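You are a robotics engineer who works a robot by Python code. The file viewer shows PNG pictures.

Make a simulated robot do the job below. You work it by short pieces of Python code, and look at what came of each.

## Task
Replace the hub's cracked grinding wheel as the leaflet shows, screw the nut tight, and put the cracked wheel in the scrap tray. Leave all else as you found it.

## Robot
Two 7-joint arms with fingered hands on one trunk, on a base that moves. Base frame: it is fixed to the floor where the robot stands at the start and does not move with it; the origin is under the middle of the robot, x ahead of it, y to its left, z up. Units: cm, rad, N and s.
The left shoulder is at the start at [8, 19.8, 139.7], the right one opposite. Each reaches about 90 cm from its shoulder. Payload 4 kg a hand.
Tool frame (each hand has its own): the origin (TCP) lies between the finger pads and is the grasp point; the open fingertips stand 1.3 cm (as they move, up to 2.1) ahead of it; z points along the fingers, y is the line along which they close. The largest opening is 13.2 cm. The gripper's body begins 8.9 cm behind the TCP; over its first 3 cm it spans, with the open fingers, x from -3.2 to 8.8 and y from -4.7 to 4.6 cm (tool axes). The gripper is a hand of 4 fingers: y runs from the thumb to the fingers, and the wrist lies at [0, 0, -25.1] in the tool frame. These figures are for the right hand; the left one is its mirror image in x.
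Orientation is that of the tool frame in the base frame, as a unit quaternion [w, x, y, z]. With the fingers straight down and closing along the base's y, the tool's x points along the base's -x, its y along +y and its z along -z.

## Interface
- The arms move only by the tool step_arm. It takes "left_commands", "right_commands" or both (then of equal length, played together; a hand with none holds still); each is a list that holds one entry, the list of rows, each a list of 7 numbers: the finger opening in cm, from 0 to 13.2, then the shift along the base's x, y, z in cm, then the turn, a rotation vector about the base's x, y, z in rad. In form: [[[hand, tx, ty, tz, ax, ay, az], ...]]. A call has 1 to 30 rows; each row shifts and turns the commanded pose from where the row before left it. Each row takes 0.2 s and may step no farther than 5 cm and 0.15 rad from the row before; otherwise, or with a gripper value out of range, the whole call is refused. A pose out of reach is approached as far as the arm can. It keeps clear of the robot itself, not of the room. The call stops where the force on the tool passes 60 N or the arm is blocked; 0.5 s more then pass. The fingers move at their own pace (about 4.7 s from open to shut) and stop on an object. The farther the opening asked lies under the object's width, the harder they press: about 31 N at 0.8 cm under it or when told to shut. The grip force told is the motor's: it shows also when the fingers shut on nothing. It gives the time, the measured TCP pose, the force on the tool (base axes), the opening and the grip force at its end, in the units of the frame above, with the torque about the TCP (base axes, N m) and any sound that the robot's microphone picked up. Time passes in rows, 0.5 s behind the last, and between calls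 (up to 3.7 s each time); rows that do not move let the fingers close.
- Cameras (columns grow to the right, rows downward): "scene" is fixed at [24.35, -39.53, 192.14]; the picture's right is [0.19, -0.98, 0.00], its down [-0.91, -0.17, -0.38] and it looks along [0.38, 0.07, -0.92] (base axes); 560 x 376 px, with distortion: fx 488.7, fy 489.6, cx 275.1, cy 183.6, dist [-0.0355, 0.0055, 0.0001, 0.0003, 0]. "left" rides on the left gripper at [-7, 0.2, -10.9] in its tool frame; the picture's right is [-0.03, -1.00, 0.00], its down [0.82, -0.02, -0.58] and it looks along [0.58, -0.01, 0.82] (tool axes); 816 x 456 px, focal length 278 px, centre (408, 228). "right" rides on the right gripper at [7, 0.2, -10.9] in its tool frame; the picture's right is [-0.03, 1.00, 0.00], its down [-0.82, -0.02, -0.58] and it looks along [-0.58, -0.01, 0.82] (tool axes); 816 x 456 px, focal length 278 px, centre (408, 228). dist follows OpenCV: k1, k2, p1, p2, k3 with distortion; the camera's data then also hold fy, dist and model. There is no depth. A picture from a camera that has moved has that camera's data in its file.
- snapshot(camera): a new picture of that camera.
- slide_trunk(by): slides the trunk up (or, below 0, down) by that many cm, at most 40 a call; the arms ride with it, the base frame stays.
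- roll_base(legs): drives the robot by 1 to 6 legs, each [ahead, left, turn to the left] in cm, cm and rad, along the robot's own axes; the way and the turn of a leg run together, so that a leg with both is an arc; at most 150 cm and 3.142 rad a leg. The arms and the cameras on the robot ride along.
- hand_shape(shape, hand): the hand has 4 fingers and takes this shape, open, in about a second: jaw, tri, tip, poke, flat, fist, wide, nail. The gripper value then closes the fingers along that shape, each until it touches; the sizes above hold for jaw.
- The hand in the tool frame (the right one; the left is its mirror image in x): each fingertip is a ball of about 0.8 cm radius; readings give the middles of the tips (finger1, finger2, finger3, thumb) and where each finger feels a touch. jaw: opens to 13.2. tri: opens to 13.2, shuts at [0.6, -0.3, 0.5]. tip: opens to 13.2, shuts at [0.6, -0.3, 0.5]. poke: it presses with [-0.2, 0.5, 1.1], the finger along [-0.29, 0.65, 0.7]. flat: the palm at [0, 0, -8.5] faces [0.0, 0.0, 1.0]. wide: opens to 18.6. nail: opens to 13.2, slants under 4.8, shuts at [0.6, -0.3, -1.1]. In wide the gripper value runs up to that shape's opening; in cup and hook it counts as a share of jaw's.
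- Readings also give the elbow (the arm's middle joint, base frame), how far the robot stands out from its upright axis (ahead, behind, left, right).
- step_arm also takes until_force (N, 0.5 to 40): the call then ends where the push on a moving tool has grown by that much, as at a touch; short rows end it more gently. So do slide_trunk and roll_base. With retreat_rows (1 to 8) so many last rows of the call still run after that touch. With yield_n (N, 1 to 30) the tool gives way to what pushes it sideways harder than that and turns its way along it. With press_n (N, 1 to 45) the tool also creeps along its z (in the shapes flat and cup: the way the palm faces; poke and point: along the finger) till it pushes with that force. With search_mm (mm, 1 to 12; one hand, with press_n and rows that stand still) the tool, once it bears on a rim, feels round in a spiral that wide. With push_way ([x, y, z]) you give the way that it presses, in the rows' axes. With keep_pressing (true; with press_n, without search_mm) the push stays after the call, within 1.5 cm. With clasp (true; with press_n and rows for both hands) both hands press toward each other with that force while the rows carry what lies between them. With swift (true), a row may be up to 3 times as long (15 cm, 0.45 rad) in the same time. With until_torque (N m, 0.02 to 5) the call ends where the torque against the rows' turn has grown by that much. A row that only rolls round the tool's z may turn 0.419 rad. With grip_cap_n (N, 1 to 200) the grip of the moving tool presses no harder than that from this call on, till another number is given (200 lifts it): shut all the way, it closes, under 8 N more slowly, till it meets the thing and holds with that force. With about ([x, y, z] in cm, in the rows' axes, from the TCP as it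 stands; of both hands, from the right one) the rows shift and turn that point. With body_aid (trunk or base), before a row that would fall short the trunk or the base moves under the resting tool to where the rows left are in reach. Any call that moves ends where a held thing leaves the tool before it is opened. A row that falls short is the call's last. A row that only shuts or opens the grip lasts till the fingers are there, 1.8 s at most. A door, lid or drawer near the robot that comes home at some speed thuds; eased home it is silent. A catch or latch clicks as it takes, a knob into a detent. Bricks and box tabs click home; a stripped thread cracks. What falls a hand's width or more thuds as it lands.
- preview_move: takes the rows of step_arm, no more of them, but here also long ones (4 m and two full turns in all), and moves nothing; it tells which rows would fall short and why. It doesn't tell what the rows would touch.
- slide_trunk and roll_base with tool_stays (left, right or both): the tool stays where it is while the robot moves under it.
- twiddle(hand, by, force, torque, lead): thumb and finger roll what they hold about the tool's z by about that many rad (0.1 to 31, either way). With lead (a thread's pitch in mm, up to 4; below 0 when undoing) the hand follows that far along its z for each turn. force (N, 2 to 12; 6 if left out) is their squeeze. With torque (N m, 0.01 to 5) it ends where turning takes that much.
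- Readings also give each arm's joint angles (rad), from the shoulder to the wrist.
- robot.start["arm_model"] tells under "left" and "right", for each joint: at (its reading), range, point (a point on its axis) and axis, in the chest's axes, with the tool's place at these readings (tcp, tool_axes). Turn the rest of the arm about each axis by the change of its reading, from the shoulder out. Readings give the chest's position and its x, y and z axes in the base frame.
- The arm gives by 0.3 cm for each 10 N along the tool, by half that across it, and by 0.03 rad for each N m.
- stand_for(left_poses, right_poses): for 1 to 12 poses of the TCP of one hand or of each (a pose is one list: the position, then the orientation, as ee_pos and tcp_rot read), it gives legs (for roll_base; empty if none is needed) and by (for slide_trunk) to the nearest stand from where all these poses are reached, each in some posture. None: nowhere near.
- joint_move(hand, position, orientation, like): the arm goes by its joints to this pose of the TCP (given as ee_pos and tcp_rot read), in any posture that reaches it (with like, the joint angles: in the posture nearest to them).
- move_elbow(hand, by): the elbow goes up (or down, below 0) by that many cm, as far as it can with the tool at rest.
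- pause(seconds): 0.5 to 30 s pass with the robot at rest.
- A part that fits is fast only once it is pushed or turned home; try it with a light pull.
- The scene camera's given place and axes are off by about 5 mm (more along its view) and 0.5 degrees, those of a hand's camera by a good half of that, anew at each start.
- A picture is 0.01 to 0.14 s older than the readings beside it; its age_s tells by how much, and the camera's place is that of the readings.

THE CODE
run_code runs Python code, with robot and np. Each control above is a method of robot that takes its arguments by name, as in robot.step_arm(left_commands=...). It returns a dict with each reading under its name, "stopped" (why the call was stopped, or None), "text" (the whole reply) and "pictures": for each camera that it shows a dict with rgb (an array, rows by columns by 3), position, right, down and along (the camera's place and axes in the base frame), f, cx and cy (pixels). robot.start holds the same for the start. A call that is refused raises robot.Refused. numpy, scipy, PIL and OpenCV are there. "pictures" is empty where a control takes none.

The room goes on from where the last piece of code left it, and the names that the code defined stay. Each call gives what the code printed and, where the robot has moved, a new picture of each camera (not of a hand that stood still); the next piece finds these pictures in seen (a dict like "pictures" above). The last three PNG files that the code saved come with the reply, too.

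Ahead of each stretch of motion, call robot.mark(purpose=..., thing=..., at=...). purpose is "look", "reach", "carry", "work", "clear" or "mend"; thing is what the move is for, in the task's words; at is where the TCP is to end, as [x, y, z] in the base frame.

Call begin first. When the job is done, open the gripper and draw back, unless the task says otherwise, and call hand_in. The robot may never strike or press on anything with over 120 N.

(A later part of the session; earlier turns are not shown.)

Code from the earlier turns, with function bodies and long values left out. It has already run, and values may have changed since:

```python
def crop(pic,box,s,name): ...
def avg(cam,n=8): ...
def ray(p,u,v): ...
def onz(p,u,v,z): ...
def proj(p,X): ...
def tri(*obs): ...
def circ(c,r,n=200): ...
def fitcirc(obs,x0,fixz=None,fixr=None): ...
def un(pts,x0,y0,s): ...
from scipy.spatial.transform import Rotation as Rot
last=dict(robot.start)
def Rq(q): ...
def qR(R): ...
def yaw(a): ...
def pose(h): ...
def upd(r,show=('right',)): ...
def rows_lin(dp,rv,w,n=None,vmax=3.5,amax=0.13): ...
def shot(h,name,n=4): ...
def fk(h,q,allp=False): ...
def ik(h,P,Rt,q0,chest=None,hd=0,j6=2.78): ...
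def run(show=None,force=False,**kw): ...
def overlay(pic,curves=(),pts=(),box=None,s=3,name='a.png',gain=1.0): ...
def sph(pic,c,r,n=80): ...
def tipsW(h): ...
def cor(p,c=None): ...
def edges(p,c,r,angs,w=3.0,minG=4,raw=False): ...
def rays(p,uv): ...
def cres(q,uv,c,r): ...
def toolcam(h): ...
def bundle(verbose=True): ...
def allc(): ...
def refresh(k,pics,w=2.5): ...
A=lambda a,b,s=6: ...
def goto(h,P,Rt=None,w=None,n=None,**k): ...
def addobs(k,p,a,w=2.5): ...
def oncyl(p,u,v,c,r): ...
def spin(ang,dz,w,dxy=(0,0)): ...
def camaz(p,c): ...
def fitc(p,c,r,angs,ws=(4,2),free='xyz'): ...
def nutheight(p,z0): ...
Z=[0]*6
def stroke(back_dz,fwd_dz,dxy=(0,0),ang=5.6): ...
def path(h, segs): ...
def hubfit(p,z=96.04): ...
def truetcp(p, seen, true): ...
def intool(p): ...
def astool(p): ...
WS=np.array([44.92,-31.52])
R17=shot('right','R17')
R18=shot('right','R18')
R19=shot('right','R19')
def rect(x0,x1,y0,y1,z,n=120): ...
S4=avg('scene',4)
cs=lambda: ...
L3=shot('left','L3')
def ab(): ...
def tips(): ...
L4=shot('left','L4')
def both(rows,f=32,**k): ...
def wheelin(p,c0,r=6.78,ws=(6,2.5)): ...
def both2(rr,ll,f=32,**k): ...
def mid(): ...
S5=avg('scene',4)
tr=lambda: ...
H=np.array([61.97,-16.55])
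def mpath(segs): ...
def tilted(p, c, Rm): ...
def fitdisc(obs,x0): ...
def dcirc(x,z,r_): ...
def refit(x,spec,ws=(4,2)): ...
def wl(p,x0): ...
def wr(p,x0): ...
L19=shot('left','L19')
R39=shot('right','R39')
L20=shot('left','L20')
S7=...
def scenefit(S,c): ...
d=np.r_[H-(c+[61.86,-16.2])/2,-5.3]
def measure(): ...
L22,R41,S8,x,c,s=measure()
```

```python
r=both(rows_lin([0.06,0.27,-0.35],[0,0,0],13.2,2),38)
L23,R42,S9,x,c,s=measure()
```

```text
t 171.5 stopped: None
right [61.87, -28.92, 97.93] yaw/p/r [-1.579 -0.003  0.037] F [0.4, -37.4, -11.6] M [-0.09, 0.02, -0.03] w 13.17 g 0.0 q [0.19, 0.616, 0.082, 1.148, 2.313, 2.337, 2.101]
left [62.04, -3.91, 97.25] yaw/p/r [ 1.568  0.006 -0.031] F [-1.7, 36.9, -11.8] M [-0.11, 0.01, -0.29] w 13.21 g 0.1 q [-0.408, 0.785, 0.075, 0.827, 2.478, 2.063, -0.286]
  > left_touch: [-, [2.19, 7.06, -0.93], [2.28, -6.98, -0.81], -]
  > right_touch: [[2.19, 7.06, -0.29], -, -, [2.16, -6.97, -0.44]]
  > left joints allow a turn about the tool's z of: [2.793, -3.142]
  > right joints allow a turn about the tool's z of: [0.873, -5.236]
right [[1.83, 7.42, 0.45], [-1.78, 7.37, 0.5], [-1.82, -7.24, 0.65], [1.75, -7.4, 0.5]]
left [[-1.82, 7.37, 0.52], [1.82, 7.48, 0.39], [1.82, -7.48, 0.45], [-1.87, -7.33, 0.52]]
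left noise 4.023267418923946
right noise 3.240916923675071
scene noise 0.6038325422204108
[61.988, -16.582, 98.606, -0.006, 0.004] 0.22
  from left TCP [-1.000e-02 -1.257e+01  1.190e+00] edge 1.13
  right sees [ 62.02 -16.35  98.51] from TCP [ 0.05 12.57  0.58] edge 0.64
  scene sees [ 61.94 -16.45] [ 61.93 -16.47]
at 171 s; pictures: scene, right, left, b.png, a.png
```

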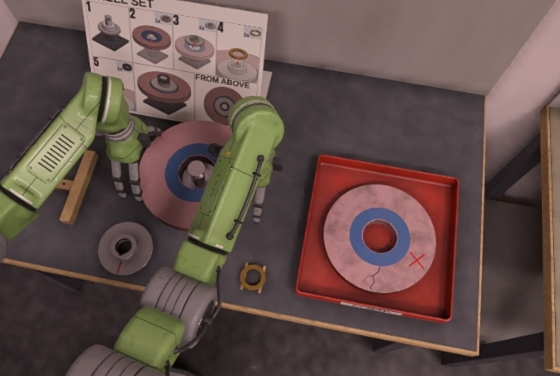

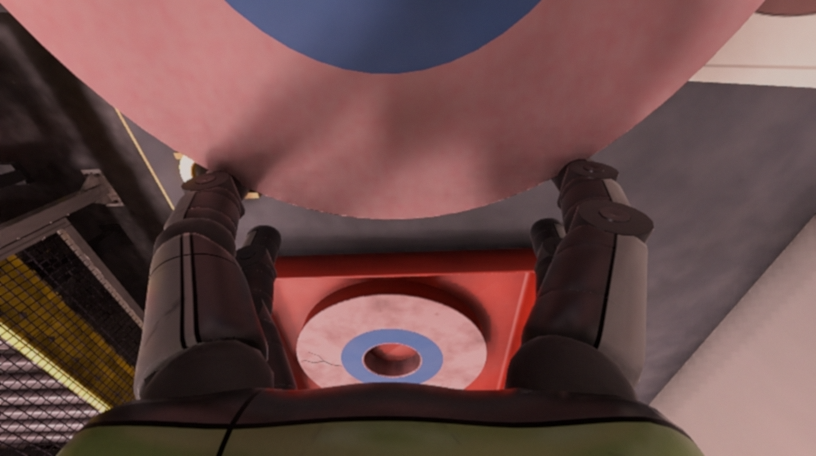

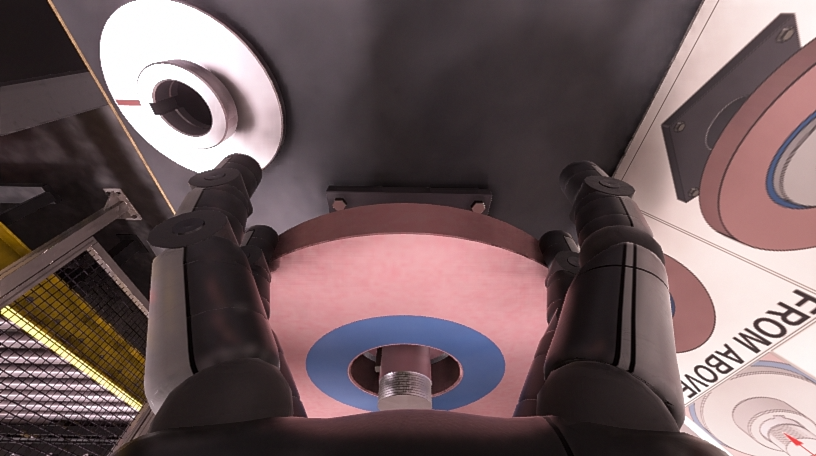

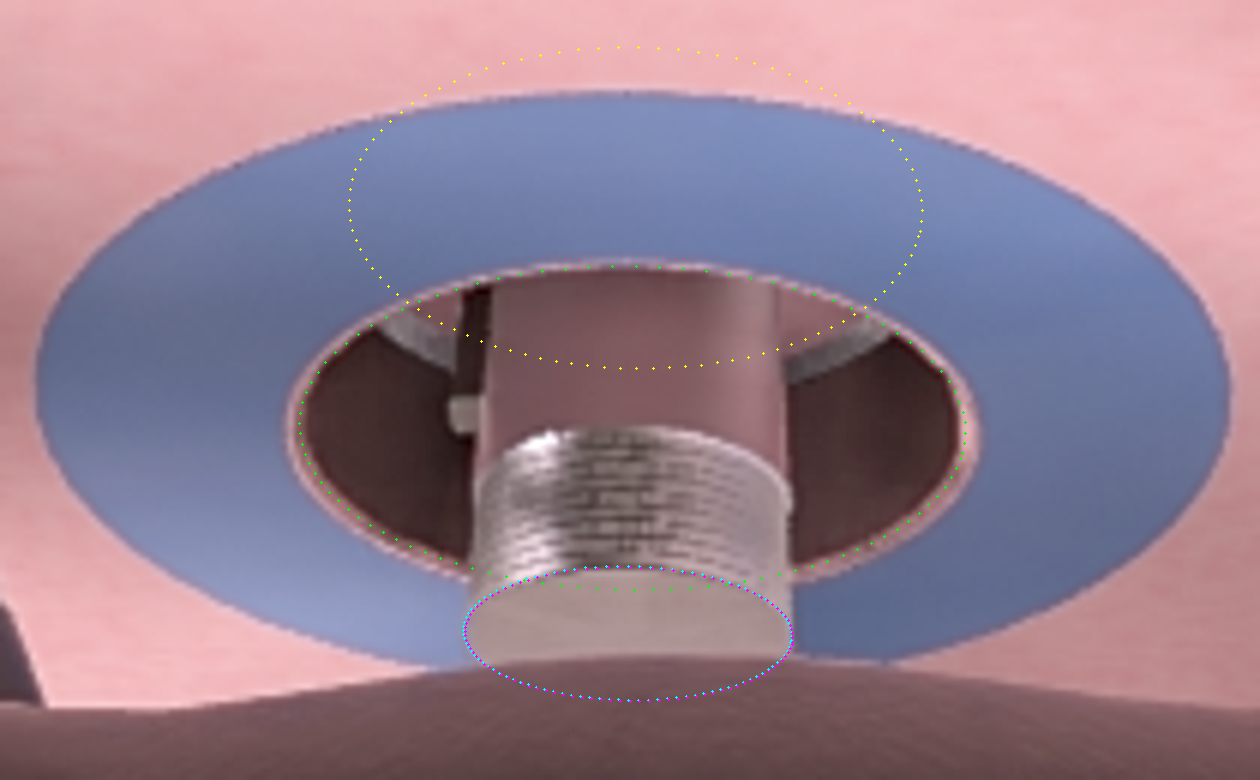

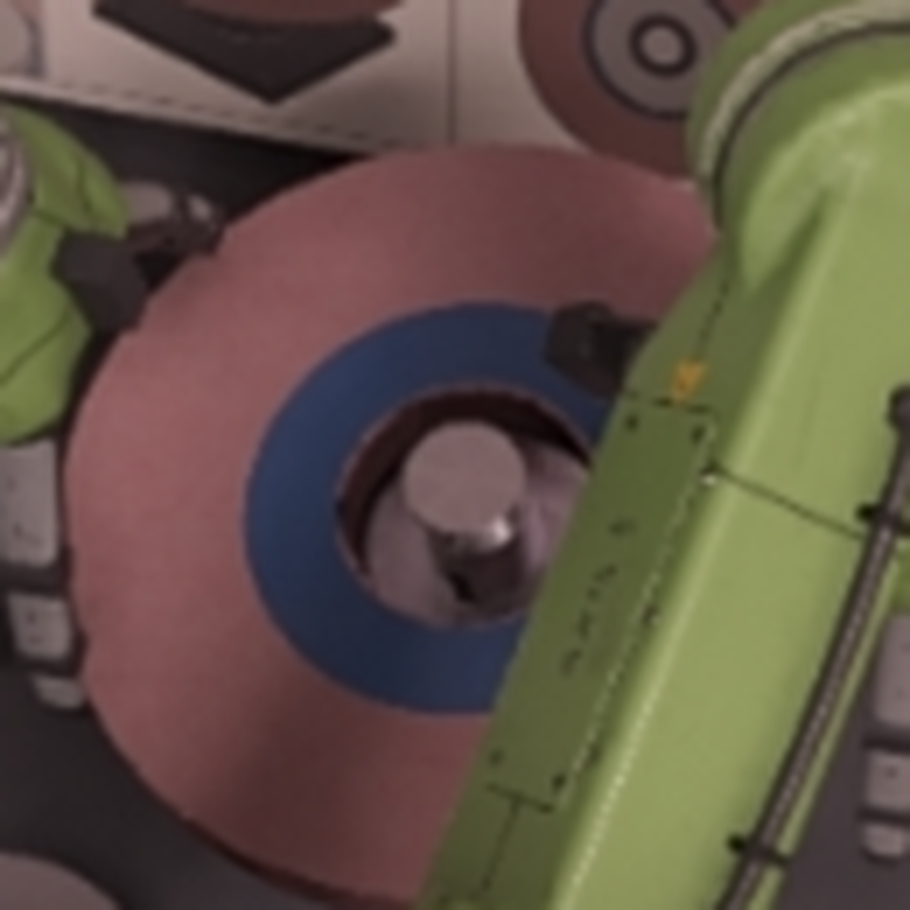

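```python
r=both(rows_lin([0,-0.06,-0.6],[0,0,0],13.2,2)+rows_lin([0,0,-2.5],[0,0,0],13.2,7),37,until_force=10)
L24,R43,S10,x,c,s=measure()
```

```text
t 173.6 stopped: None
right [61.91, -29.05, 95.28] yaw/p/r [-1.576 -0.004  0.038] F [2.9, -39.5, -5.8] M [0.07, 0.12, -0.13] w 13.18 g 0.0 q [0.194, 0.635, 0.026, 1.103, 2.407, 2.196, 2.187]
left [62.06, -3.79, 94.87] yaw/p/r [ 1.568  0.004 -0.038] F [-2.2, 37.3, -2.0] M [-0.28, -0.01, -0.32] w 13.21 g 0.1 q [-0.407, 0.826, 0.009, 0.763, 2.557, 1.923, -0.216]
  > left_touch: [-, [2.14, 7.09, -0.81], [2.28, -7.03, -0.76], -]
  > right_touch: [[2.23, 6.98, -0.35], -, -, [2.23, -7.02, -0.5]]
  > left joints allow a turn about the tool's z of: [2.793, -3.142]
  > right joints allow a turn about the tool's z of: [0.698, -5.236]
right [[1.83, 7.42, 0.45], [-1.78, 7.37, 0.5], [-1.82, -7.24, 0.65], [1.79, -7.44, 0.51]]
left [[-1.82, 7.37, 0.52], [1.82, 7.48, 0.39], [1.82, -7.48, 0.45], [-1.87, -7.33, 0.52]]
left noise 2.5451918299226275
right noise 2.721059527753234
scene noise 0.6028992614867656
[62.105, -16.466, 95.967, 0.003, 0.0] 0.2
  from left TCP [ -0.   -12.58   1.13] edge 1.16
  right sees [ 62.01 -16.51  96.06] from TCP [ 0.11 12.57  0.7 ] edge 0.67
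  scene sees [ 61.92 -16.54] [ 61.98 -16.54]
at 174 s; pictures: scene, right, left, b.png, a.png
```

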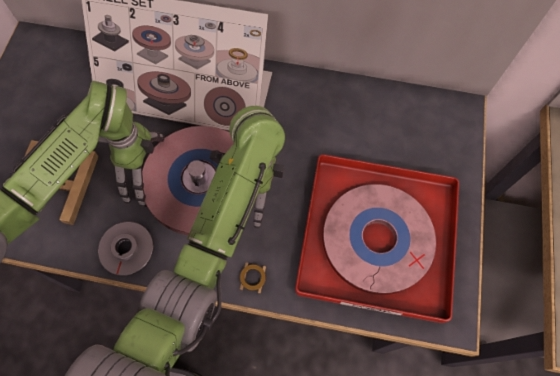

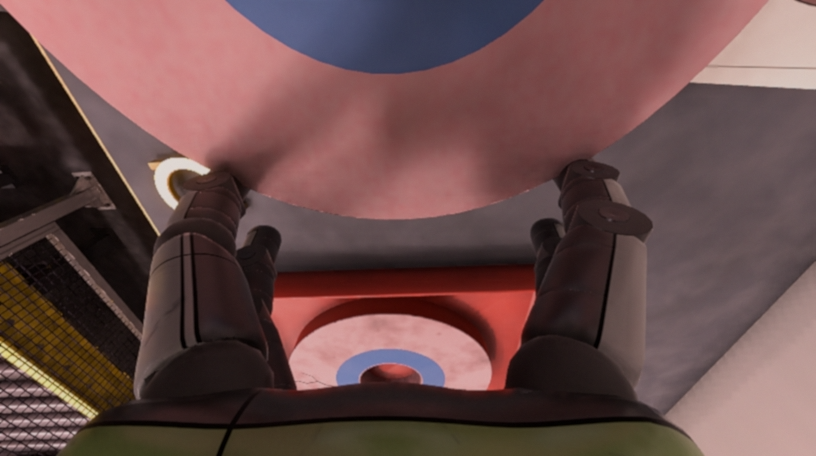

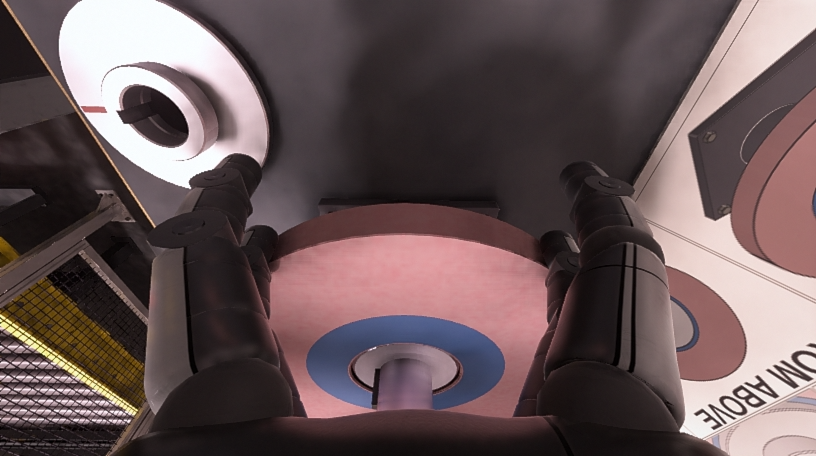

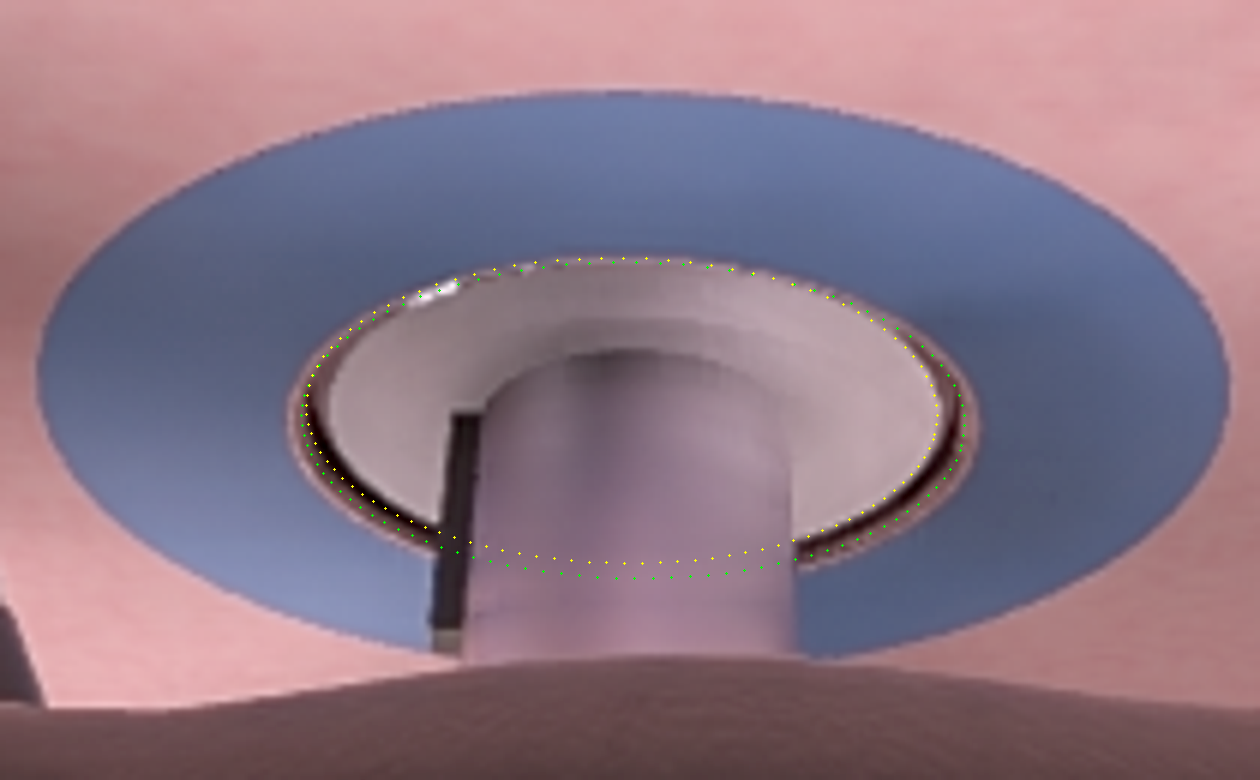

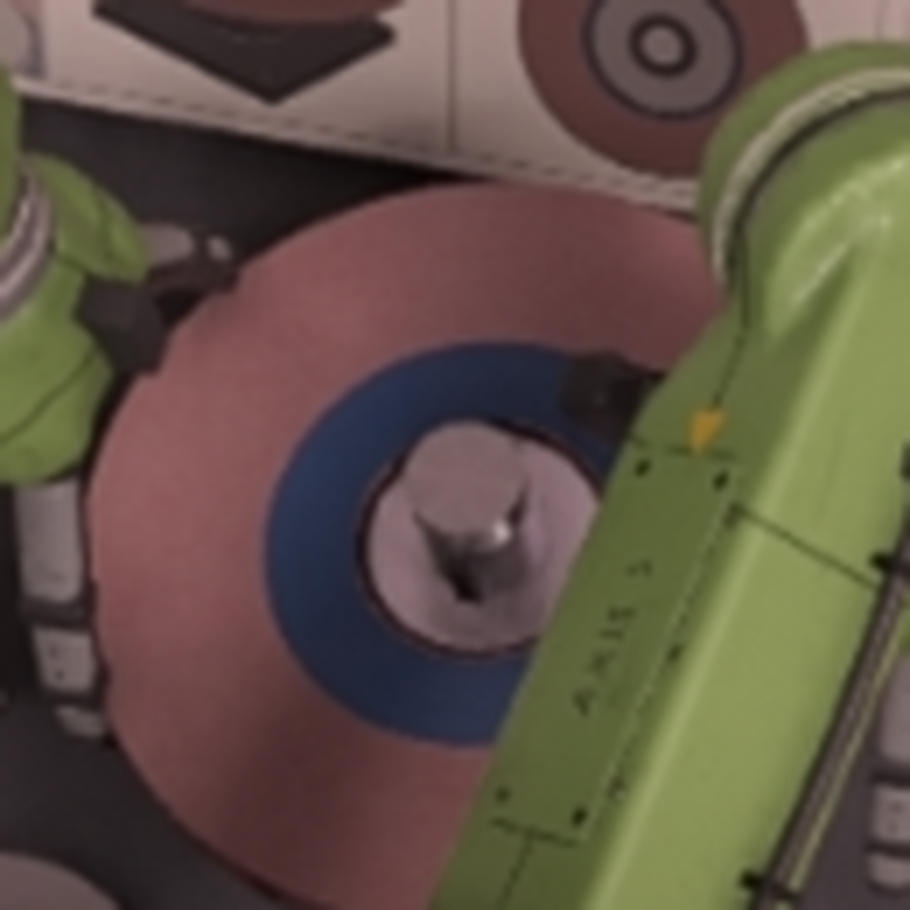

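```python
robot.mark(purpose='clear',thing='new wheel',at=[61.9,-33,95.5])
rr=rows_lin([0,-2,-0.1],[0,0,0],13.2,2)+rows_lin([0,-3.5,0],[0,0,0],13.2,2)
ll=rows_lin([0,2,0],[0,0,0],13.2,2)+rows_lin([0,3.5,0],[0,0,0],13.2,2)
r=run(right_commands=[rr],left_commands=[ll]); tips()
L25=shot('left','L25'); x=wl(L25,[*H,96.04,0,0])
print('flange',fitc(L25,[46,-2,87.55],2.9,A(0,360),(4,2),'xy'))
```

```text
t 174.9 stopped: None
right [61.84, -32.95, 95.43] yaw/p/r [-1.569 -0.006  0.059] F [-0.1, -0.3, 0.1] M [0.04, 0.0, 0.0] w 12.93 g 0.0 q [0.274, 0.689, 0.009, 1.03, 2.45, 2.155, 2.124]
left [61.99, 0.21, 95.53] yaw/p/r [ 1.568e+00 -1.000e-03 -5.200e-02] F [-0.5, -0.1, 0.5] M [-0.04, -0.04, 0.0] w 12.63 g 0.0 q [-0.333, 0.703, 0.091, 0.887, 2.506, 2.037, -0.342]
  > left joints allow a turn about the tool's z of: [2.618, -3.316]
  > right joints allow a turn about the tool's z of: [0.873, -5.236]
right [[1.81, 6.88, 0.69], [-1.78, 7.37, 0.5], [-1.82, -7.24, 0.65], [1.84, -7.13, 0.58]]
left [[-1.82, 7.37, 0.52], [1.73, 6.68, 0.79], [1.76, -6.69, 0.79], [-1.87, -7.33, 0.52]]
left noise 2.4321316575555296
[62.047, -16.64, 96.046, 0.004, -0.0] 0.44
  from left TCP [  0.06 -16.79   0.51] edge 0.55
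flange (array([46.00632378, -2.21332489, 87.55      ,  2.9       ]), 0.34, 29)
at 175 s; pictures: scene, right, left
```

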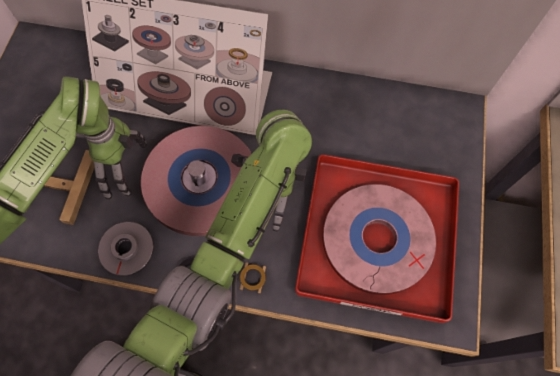

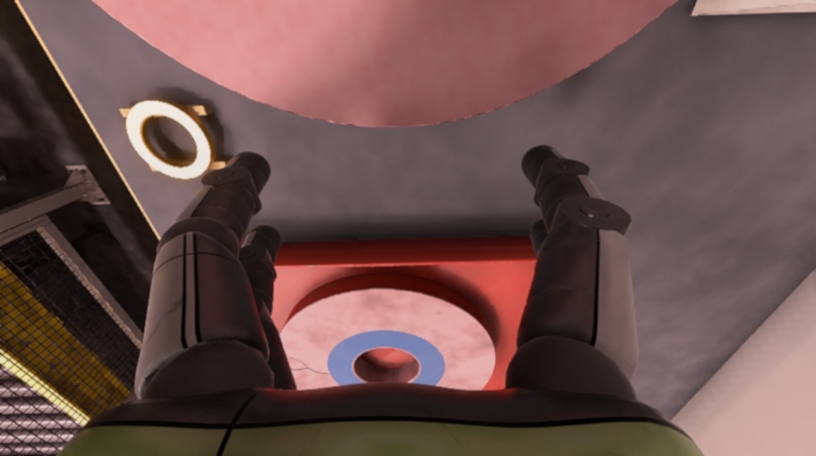

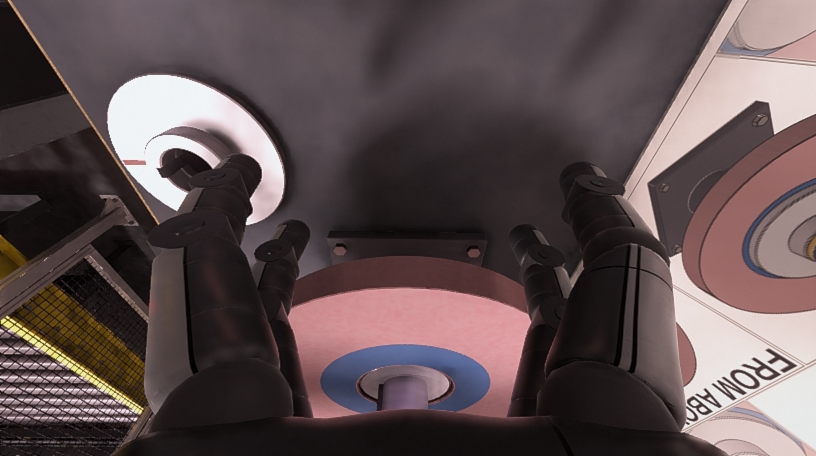

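```python
FL=np.array([46.0,-2.02])
robot.mark(purpose='reach',thing='flange',at=[*FL,87.35])
rr=path('right',[([59,-32.5,100],0.28,9,2),([50.5,-24,101],Rot.from_rotvec([0.02,0,0])*yaw(-0.72),7,4),([47,-8,100.3],yaw(-0.14),6,5),([*FL,98.3],yaw(0),6,2),([*FL,91],None,6,3)])
ll=path('left',[([61,5,98],None,13.2,3),([58,17,100],Rot.from_rotvec([-0.33,0,0])*yaw(np.pi/2),13.2,7),(None,None,13.2,6)])
r=run(right_commands=[rr],left_commands=[ll]); tips()
R44=shot('right','R44')
def flangefit(p,c,zd):
    # c: centre of the collar's top
    a=camaz(p,np.array(c))
    d=fitc(p,np.array(c)+[0,0,zd],6.23,a+np.r_[A(55,85,3),A(-85,-55,3),A(150,211,3)],(6,2.5),'xyz')
    k=fitc(p,[*d[0][:2],d[0][2]-zd],1.85,a+A(30,331,5),(4,2),'xyz')
    t=truetcp(p,0,0); print('  disc',d[0].round(2),d[1:],'bore',k[0].round(2),k[1:],'from TCP',(d[0][:3]-t).round(2),(k[0][:3]-t).round(2)); return d[0][:3],k[0][:3]
def markang(p,c,z):
    im=p['rgb'].astype(float); m=(im[...,0]>1.9*im[...,1])&(im[...,0]>1.9*im[...,2])&(im[...,0]>70)
    v,u=np.nonzero(m); q=cor(p); d=rays(q,np.c_[u+.5,v+.5]); X=q['position']+d*((z-q['position'][2])/d[:,2])[:,None]
    rr_=np.linalg.norm(X[:,:2]-c[:2],axis=1); X=X[(rr_>3.1)&(rr_<6.15)&(X[:,0]<c[0]-2.5)&(abs(X[:,1]-c[1])<1.5)]
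    a=np.polyfit(X[:,0],X[:,1],1)[0]; m_=X.mean(0); print('  mark slope',round(a,3),'by centre',round((m_[1]-c[1])/(m_[0]-c[0]),3),len(X))
print('ref');d,k=flangefit(R17,[*H,98.6],-1.85);markang(R17,d,d[2]+.3)
d,k=flangefit(R18,[*H,98.6],-1.85);markang(R18,d,d[2]+.3)
print('now');d,k=flangefit(R44,[*FL,87.55],-1.85);markang(R44,d,d[2]+.3)
crop(R44,(270,20,540,280),4,'a.png')
```

```text
t 179.2 stopped: None
right [46.16, -2.22, 90.9] yaw/p/r [-0.002  0.    -0.   ] F [-0.5, 0.6, -0.3] M [0.02, -0.01, -0.02] w 6.0 g 0.0 q [-0.431, -0.023, 0.496, 1.312, 2.344, 2.232, 1.206]
left [57.93, 16.98, 99.96] yaw/p/r [ 1.572 -0.003 -0.33 ] F [0.5, 0.8, -0.4] M [-0.02, 0.01, -0.01] w 13.14 g 0.0 q [0.101, 0.342, 0.37, 1.199, 2.522, 2.48, -0.951]
  > left joints allow a turn about the tool's z of: [2.094, -4.014]
  > right joints allow a turn about the tool's z of: [1.745, -4.363]
right [[1.84, 3.81, 0.5], [-1.82, 3.87, 0.53], [-1.78, -3.82, 0.46], [1.88, -3.77, 0.48]]
left [[-1.82, 7.37, 0.52], [1.74, 7.39, 0.52], [1.8, -7.36, 0.49], [-1.87, -7.33, 0.52]]
right noise 1.864337157938886
ref
  disc [ 62.1  -16.64  96.65   6.23] (0.15, 41) bore [ 61.93 -16.57  99.09   1.85] (0.39, 26) from TCP [ 0.    0.04 -6.25] [-0.16  0.11 -3.82]
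  mark slope 0.001 by centre 0.002 391
  disc [ 61.88 -16.58  96.69   6.23] (0.19, 37) bore [ 61.92 -16.61  98.55   1.85] (0.54, 15) from TCP [-0.04  0.05 -1.58] [-0.    0.02  0.29]
  mark slope -0.002 by centre 0.003 694
now
  disc [46.13 -1.89 85.65  6.23] (0.17, 41) bore [46.07 -1.89 87.23  1.85] (0.16, 54) from TCP [ 0.01  0.31 -5.32] [-0.05  0.31 -3.74]
  mark slope -0.001 by centre 0.002 448
at 179 s; pictures: scene, right, left, a.png
```

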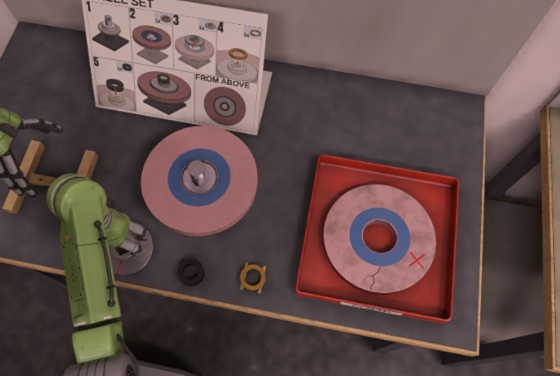

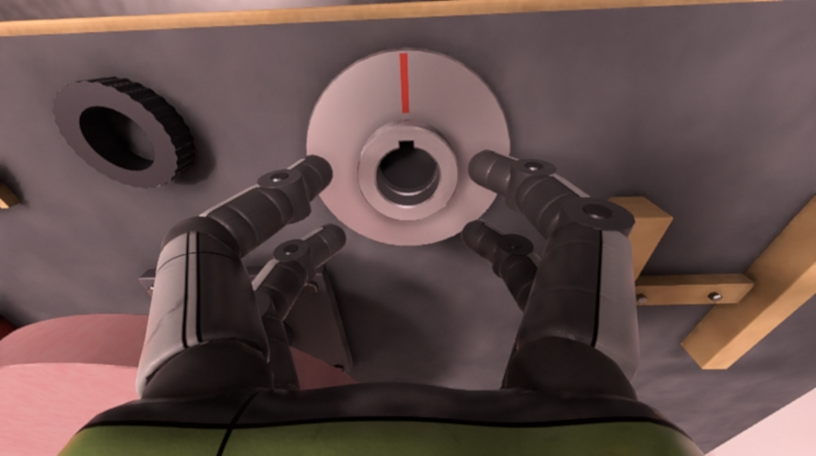

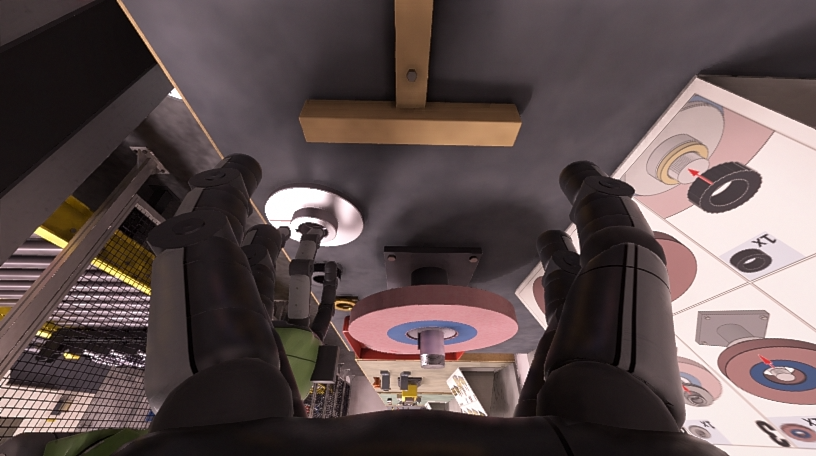

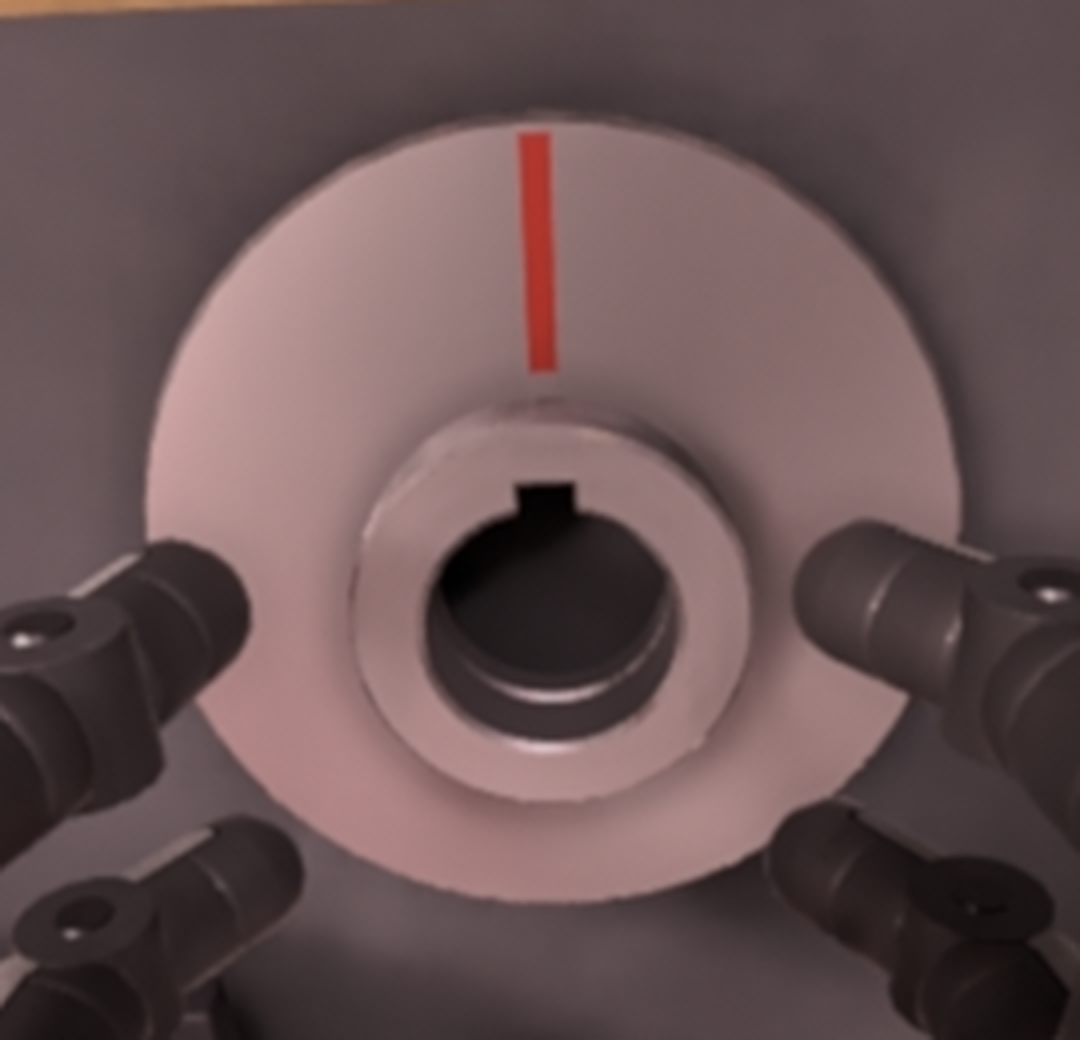

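```python
r=run(right_commands=[rows_lin([0.02,0.27,-2.8],[0,0,0],5.7,2)+rows_lin([0,0,-0.88],[0,0,0],5.7,1)+[[3.3]+Z]*2]); tips()
R45=shot('right','R45');d,k=flangefit(R45,[*FL,87.55],-1.85);markang(R45,d,d[2]+.3)
if last['right_grip_force']>25 and 4.1<last['right_width']<4.5:
    robot.mark(purpose='carry',thing='flange',at=[*H,98.35])
    p=pose('right')[0]
    r=run(right_commands=[path('right',[(p+[0,0,1.5],None,3.3,1),([*p[:2],98.5],None,3.3,4),([48,-3.7,101.7],None,3.3,2),([54,-9.3,104.3],None,3.3,3),([60.5,-15.2,104.3],None,3.3,3),([*H,103.7],yaw(0),3.3,2)])])
    R46=shot('right','R46');o=hubfit(R46);d,k=flangefit(R46,pose('right')[0]+[0,0,.25],-1.85);markang(R46,d,d[2]+.3);print('offset',(o-d).round(2))
    crop(R46,(260,20,550,300),4,'a.png')
    print('ref R19');o_=hubfit(R19);d_,k_=flangefit(R19,[*H,105.25],-1.85);print('offset',(o_-d_).round(2))
```

```text
t 181.1 stopped: None
right [46.13, -1.93, 87.24] yaw/p/r [ 0.  0. -0.] F [0.8, 0.1, -0.1] M [0.06, -0.03, 0.13] w 4.36 g 31.0 q [-0.438, 0.019, 0.398, 1.267, 2.44, 2.072, 1.307]
  > left_mean force: [0.04, 0.05, -0.07]
  > right_mean force: [0.86, 0.09, 0.4]
  > right_touch: [[1.59, 2.43, 0.59], [-1.62, 2.42, 0.58], [-1.59, -2.5, 0.41], [1.71, -2.37, 0.37]]
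  > right joints allow a turn about the tool's z of: [1.745, -4.363]
right [[1.84, 2.82, 0.47], [-1.83, 2.73, 0.37], [-1.84, -2.83, 0.48], [1.95, -2.76, 0.42]]
left [[-1.82, 7.37, 0.52], [1.74, 7.39, 0.52], [1.8, -7.36, 0.49], [-1.87, -7.33, 0.52]]
right noise 1.4896819377646728
  disc [46.13 -1.93 85.62  6.23] (0.12, 36) bore [45.85 -1.92 87.76  1.85] (0.22, 40) from TCP [ 0.03 -0.01 -1.6 ] [-0.26  0.    0.54]
  mark slope -0.002 by centre -0.0 694
t 185.3 stopped: None
right [61.91, -16.45, 103.76] yaw/p/r [-0.002  0.    -0.   ] F [0.6, 0.5, -9.8] M [0.01, 0.01, -0.03] w 4.33 g 31.5 q [-0.056, 0.389, 0.691, 0.82, 2.204, 2.438, 0.691]
  > right_touch: [[1.64, 2.39, 0.33], [-1.59, 2.41, 0.39], [-1.65, -2.47, 0.36], [1.54, -2.34, 0.46]]
  > right joints allow a turn about the tool's z of: [2.443, -3.84]
right noise 2.0267727169220424
wheel seen [ 61.88 -16.48  95.86  12.53] (0.2, 35)
  disc [ 61.82 -16.56 102.07   6.23] (0.58, 35) bore [ 61.44 -16.54 104.27   1.85] (0.12, 53) from TCP [ 0.07  0.   -1.62] [-0.31  0.02  0.57]
  mark slope -0.0 by centre -0.002 690
offset [ 0.07  0.08 -6.2 ]
ref R19
wheel seen [ 61.94 -16.47  96.02  12.53] (0.14, 22)
  disc [ 62.   -16.42 103.44   6.23] (0.11, 30) bore [ 61.65 -16.41 105.68   1.85] (0.23, 51) from TCP [ 0.02  0.03 -1.66] [-0.34  0.04  0.58]
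offset [-0.06 -0.06 -7.42]
at 185 s; pictures: scene, right, a.png
```

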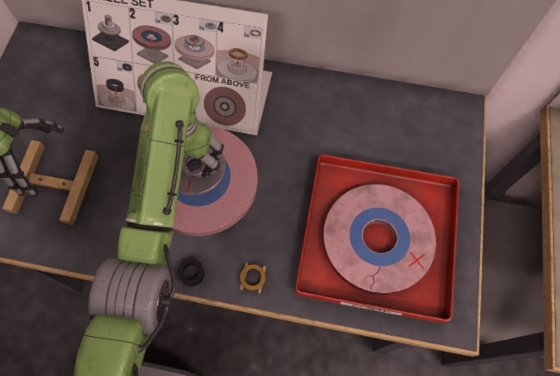

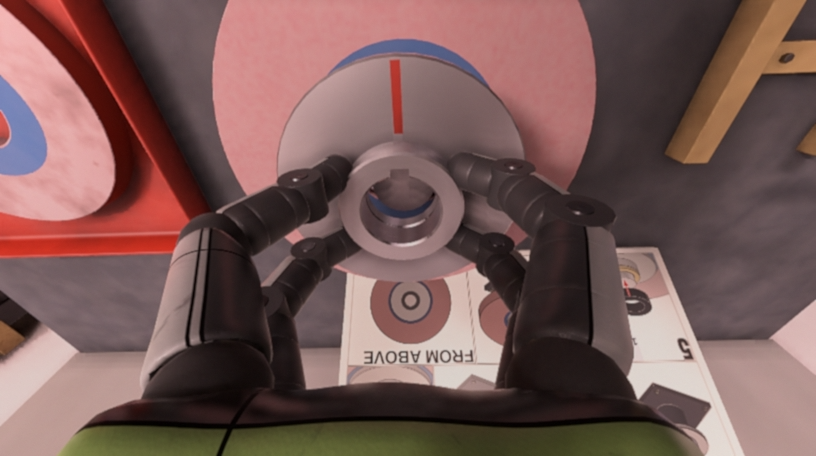

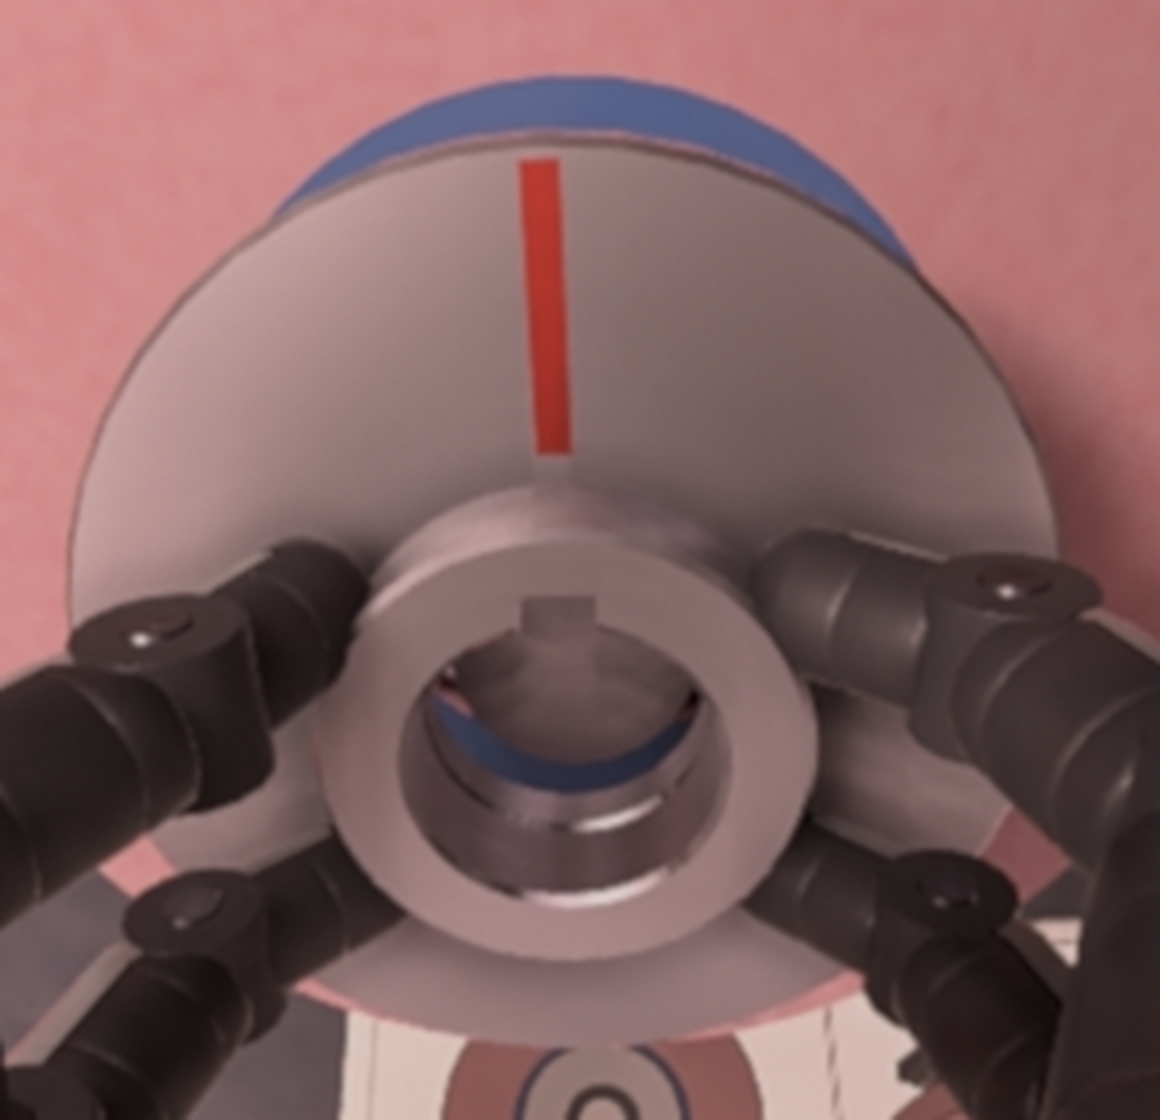

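```python
r=run(right_commands=[rows_lin([0.07,0.06,-0.5],[0,0,0],3.3,1)+rows_lin([0,0,-5.5],[0,0,0],3.3,13)],until_force=10); tips()
R47=shot('right','R47');o=hubfit(R47);d,k=flangefit(R47,pose('right')[0]+[0,0,.25],-1.85);markang(R47,d,d[2]+.3);print('offset',(o-d).round(2))
crop(R47,(260,20,550,300),4,'a.png')
L26=shot('left','L26'); crop(L26,(340,270,530,420),6,'b.png')
```

```text
t 188.9 stopped: stopped in row 14 (right hand): the force on the tool changed by as much as was asked; the commanded pose now lies on the row's line, as far along as the tool got
right [62.11, -16.5, 98.32] yaw/p/r [-0.002  0.    -0.   ] F [3.0, -1.0, -8.3] M [0.02, -0.01, 0.0] w 4.33 g 31.0 q [-0.056, 0.419, 0.522, 0.85, 2.34, 2.239, 0.827]
  > right_touch: [[1.67, 2.41, 0.44], [-1.56, 2.45, 0.37], [-1.53, -2.44, 0.36], [1.54, -2.35, 0.42]]
  > right joints allow a turn about the tool's z of: [2.269, -4.014]
  > stopped in row 14 (right hand): the force on the tool changed by as much as was asked; the commanded pose now lies on the row's line, as far along as the tool got
right [[1.84, 2.82, 0.47], [-1.83, 2.73, 0.37], [-1.84, -2.83, 0.48], [1.95, -2.76, 0.42]]
left [[-1.82, 7.37, 0.52], [1.74, 7.39, 0.52], [1.8, -7.36, 0.49], [-1.87, -7.33, 0.52]]
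right noise 2.1173927917845212
wheel seen [ 62.04 -16.53  95.99  12.53] (0.12, 34)
  disc [ 62.01 -16.53  96.78   6.23] (0.1, 37) bore [ 61.83 -16.52  98.68   1.85] (0.35, 22) from TCP [-0.03  0.   -1.56] [-0.2   0.01  0.33]
  mark slope -0.001 by centre -0.0 690
offset [ 0.03 -0.   -0.79]
left noise 1.6679727069953951
at 189 s; pictures: scene, right, a.png, b.png
```

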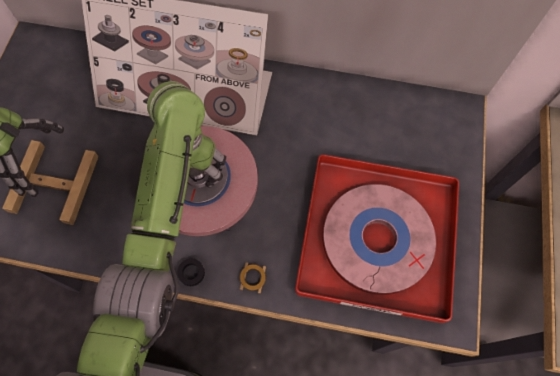

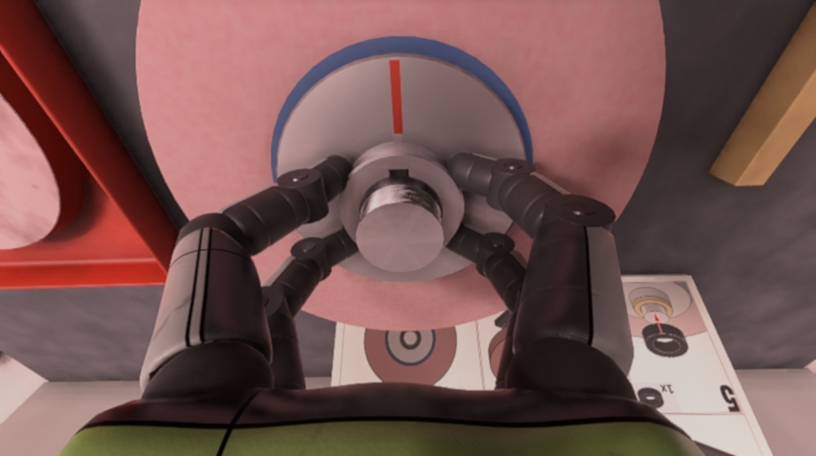

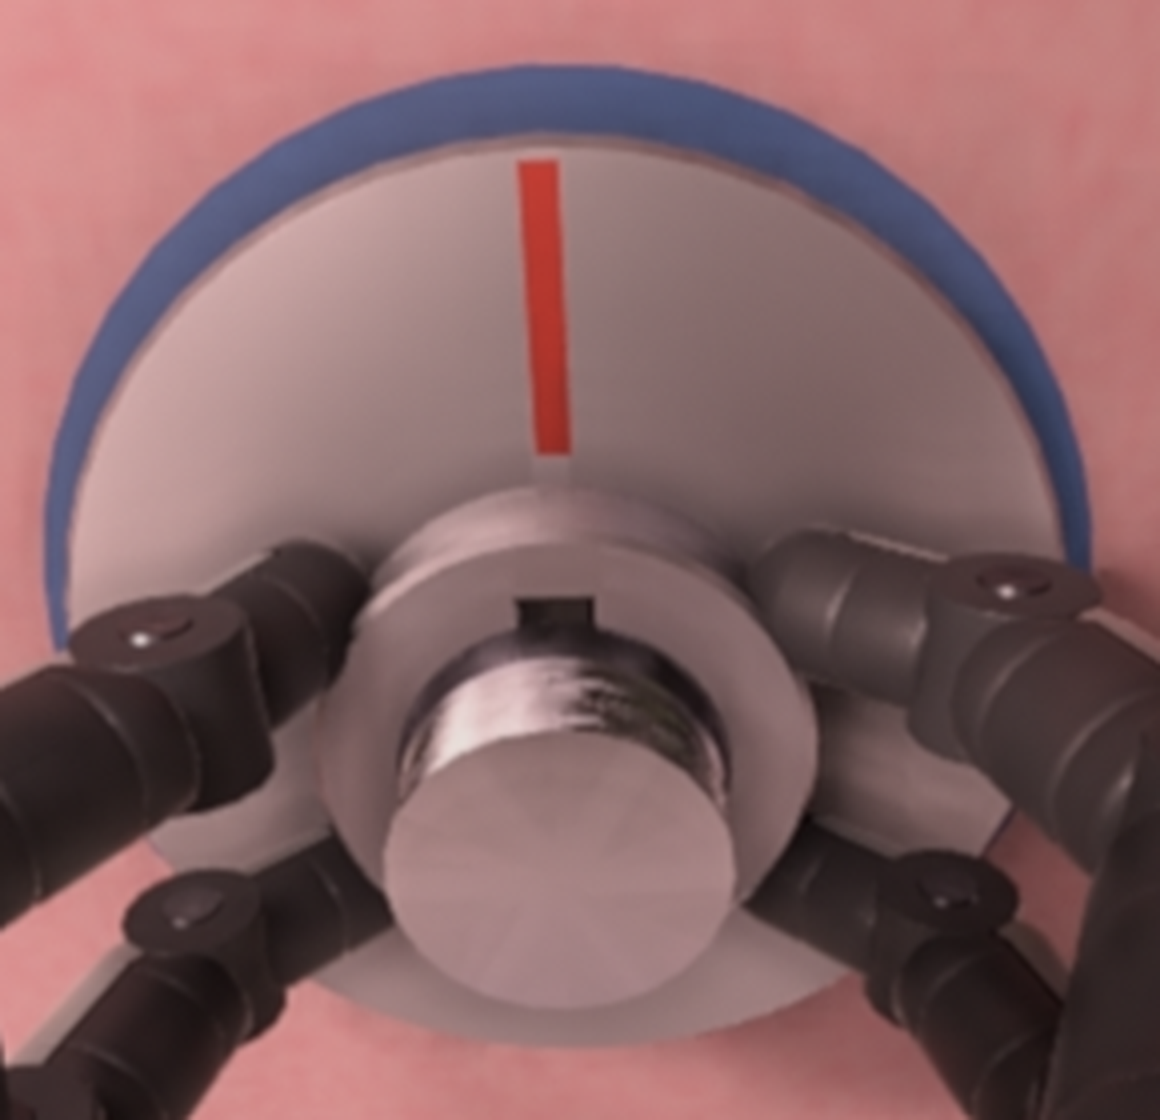

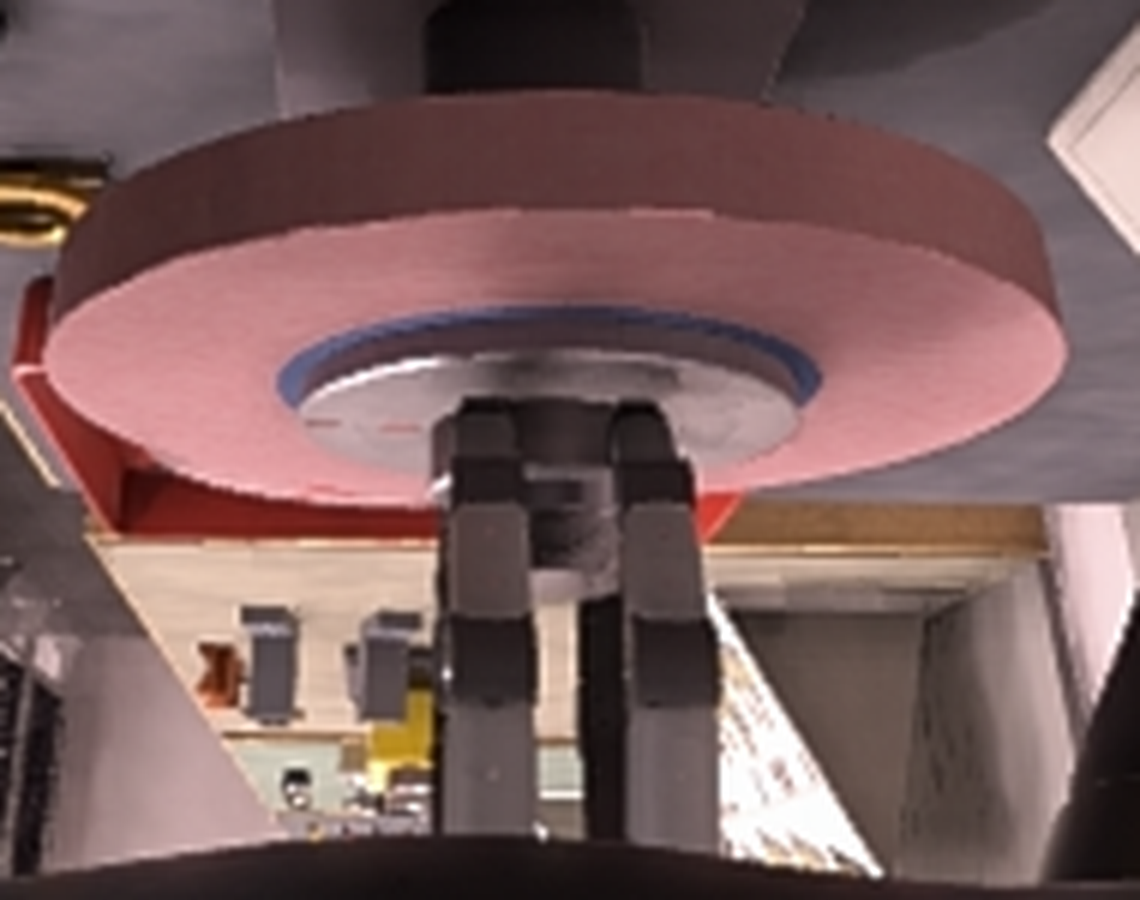

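```python
r=run(right_commands=[[[3.3,0,0,-0.4,0,0,0]]])
robot.mark(purpose='clear',thing='flange',at=[*H,103.2])
r=run(right_commands=[[[5.8]+Z]+path('right',[([*H,103.2],None,5.8,2)])])
R48=shot('right','R48');o=hubfit(R48);d,k=flangefit(R48,[*H,98.6],-1.85);markang(R48,d,d[2]+.3);print('offset',(o-d).round(2))
robot.mark(purpose='reach',thing='washer',at=[*WS,86.65])
r=run(right_commands=[path('right',[([58,-20,103.2],None,5.8,2),([47,-29.8,100],None,5.8,4),([*WS,96],None,5.8,2),([*WS,89.5],yaw(0),5.8,2)])])
R49=shot('right','R49')
def ringfit(p,c,ro,ri,full=True):
    a=camaz(p,np.array(c))
    ang=a+(A(70,291,4) if full else np.r_[A(70,105,3),A(150,211,3),A(255,291,3)])
    d=fitc(p,c,ro,ang,(6,2.5),'xyz'); t=truetcp(p,0,0)
    d2=fitc(p,c,ro,ang,(6,2.5),'xy')
    print('  ring',d[0].round(2),d[1:],'from TCP',(d[0][:3]-t).round(2),'fixed z',(d2[0][:3]-t).round(2)); return d[0][:3]
w=ringfit(R49,[*WS,86.4],2.78,1.9)
overlay(cor(R49),[circ(w,2.78)],[],(280,70,540,280),4,'a.png')
```

```text
t 189.6 stopped: None
right [62.12, -16.51, 98.3] yaw/p/r [-0.002 -0.002 -0.   ] F [1.5, 0.3, 0.7] M [0.06, -0.02, 0.02] w 4.33 g 30.5 q [-0.056, 0.426, 0.513, 0.848, 2.347, 2.229, 0.833]
  > right_touch: [[1.6, 2.43, 0.42], [-1.53, 2.4, 0.45], [-1.61, -2.29, 0.3], [1.59, -2.47, 0.49]]
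  > right joints allow a turn about the tool's z of: [2.094, -4.014]
t 192.9 stopped: None
right [61.77, -16.43, 102.77] yaw/p/r [-0.002  0.    -0.   ] F [-0.2, -0.2, -0.2] M [-0.01, 0.01, -0.02] w 5.83 g 0.1 q [-0.056, 0.4, 0.646, 0.841, 2.227, 2.407, 0.714]
  > right joints allow a turn about the tool's z of: [2.443, -3.84]
right noise 3.0754031369103805
wheel seen [ 62.02 -16.47  95.93  12.53] (0.2, 36)
  disc [ 62.03 -16.49  96.69   6.23] (0.32, 40) bore [ 61.97 -16.39  98.85   1.85] (0.36, 28) from TCP [ 0.22 -0.03 -6.15] [ 0.16  0.07 -3.99]
  mark slope -0.001 by centre -0.0 381
offset [-0.01  0.02 -0.76]
t 195.9 stopped: None
right [44.96, -31.54, 89.51] yaw/p/r [-0.004  0.    -0.   ] F [0.0, 0.7, 0.9] M [0.0, 0.04, 0.0] w 5.83 g 0.0 q [0.321, -0.206, 0.684, 1.258, 2.393, 2.154, 0.503]
  > right joints allow a turn about the tool's z of: [2.443, -3.665]
right noise 3.2012392400343517
  ring [ 44.93 -31.46  86.34   2.78] (0.1, 56) from TCP [ 0.05  0.1  -3.2 ] fixed z [ 0.    0.1  -3.14]
at 196 s; pictures: scene, right, a.png
```

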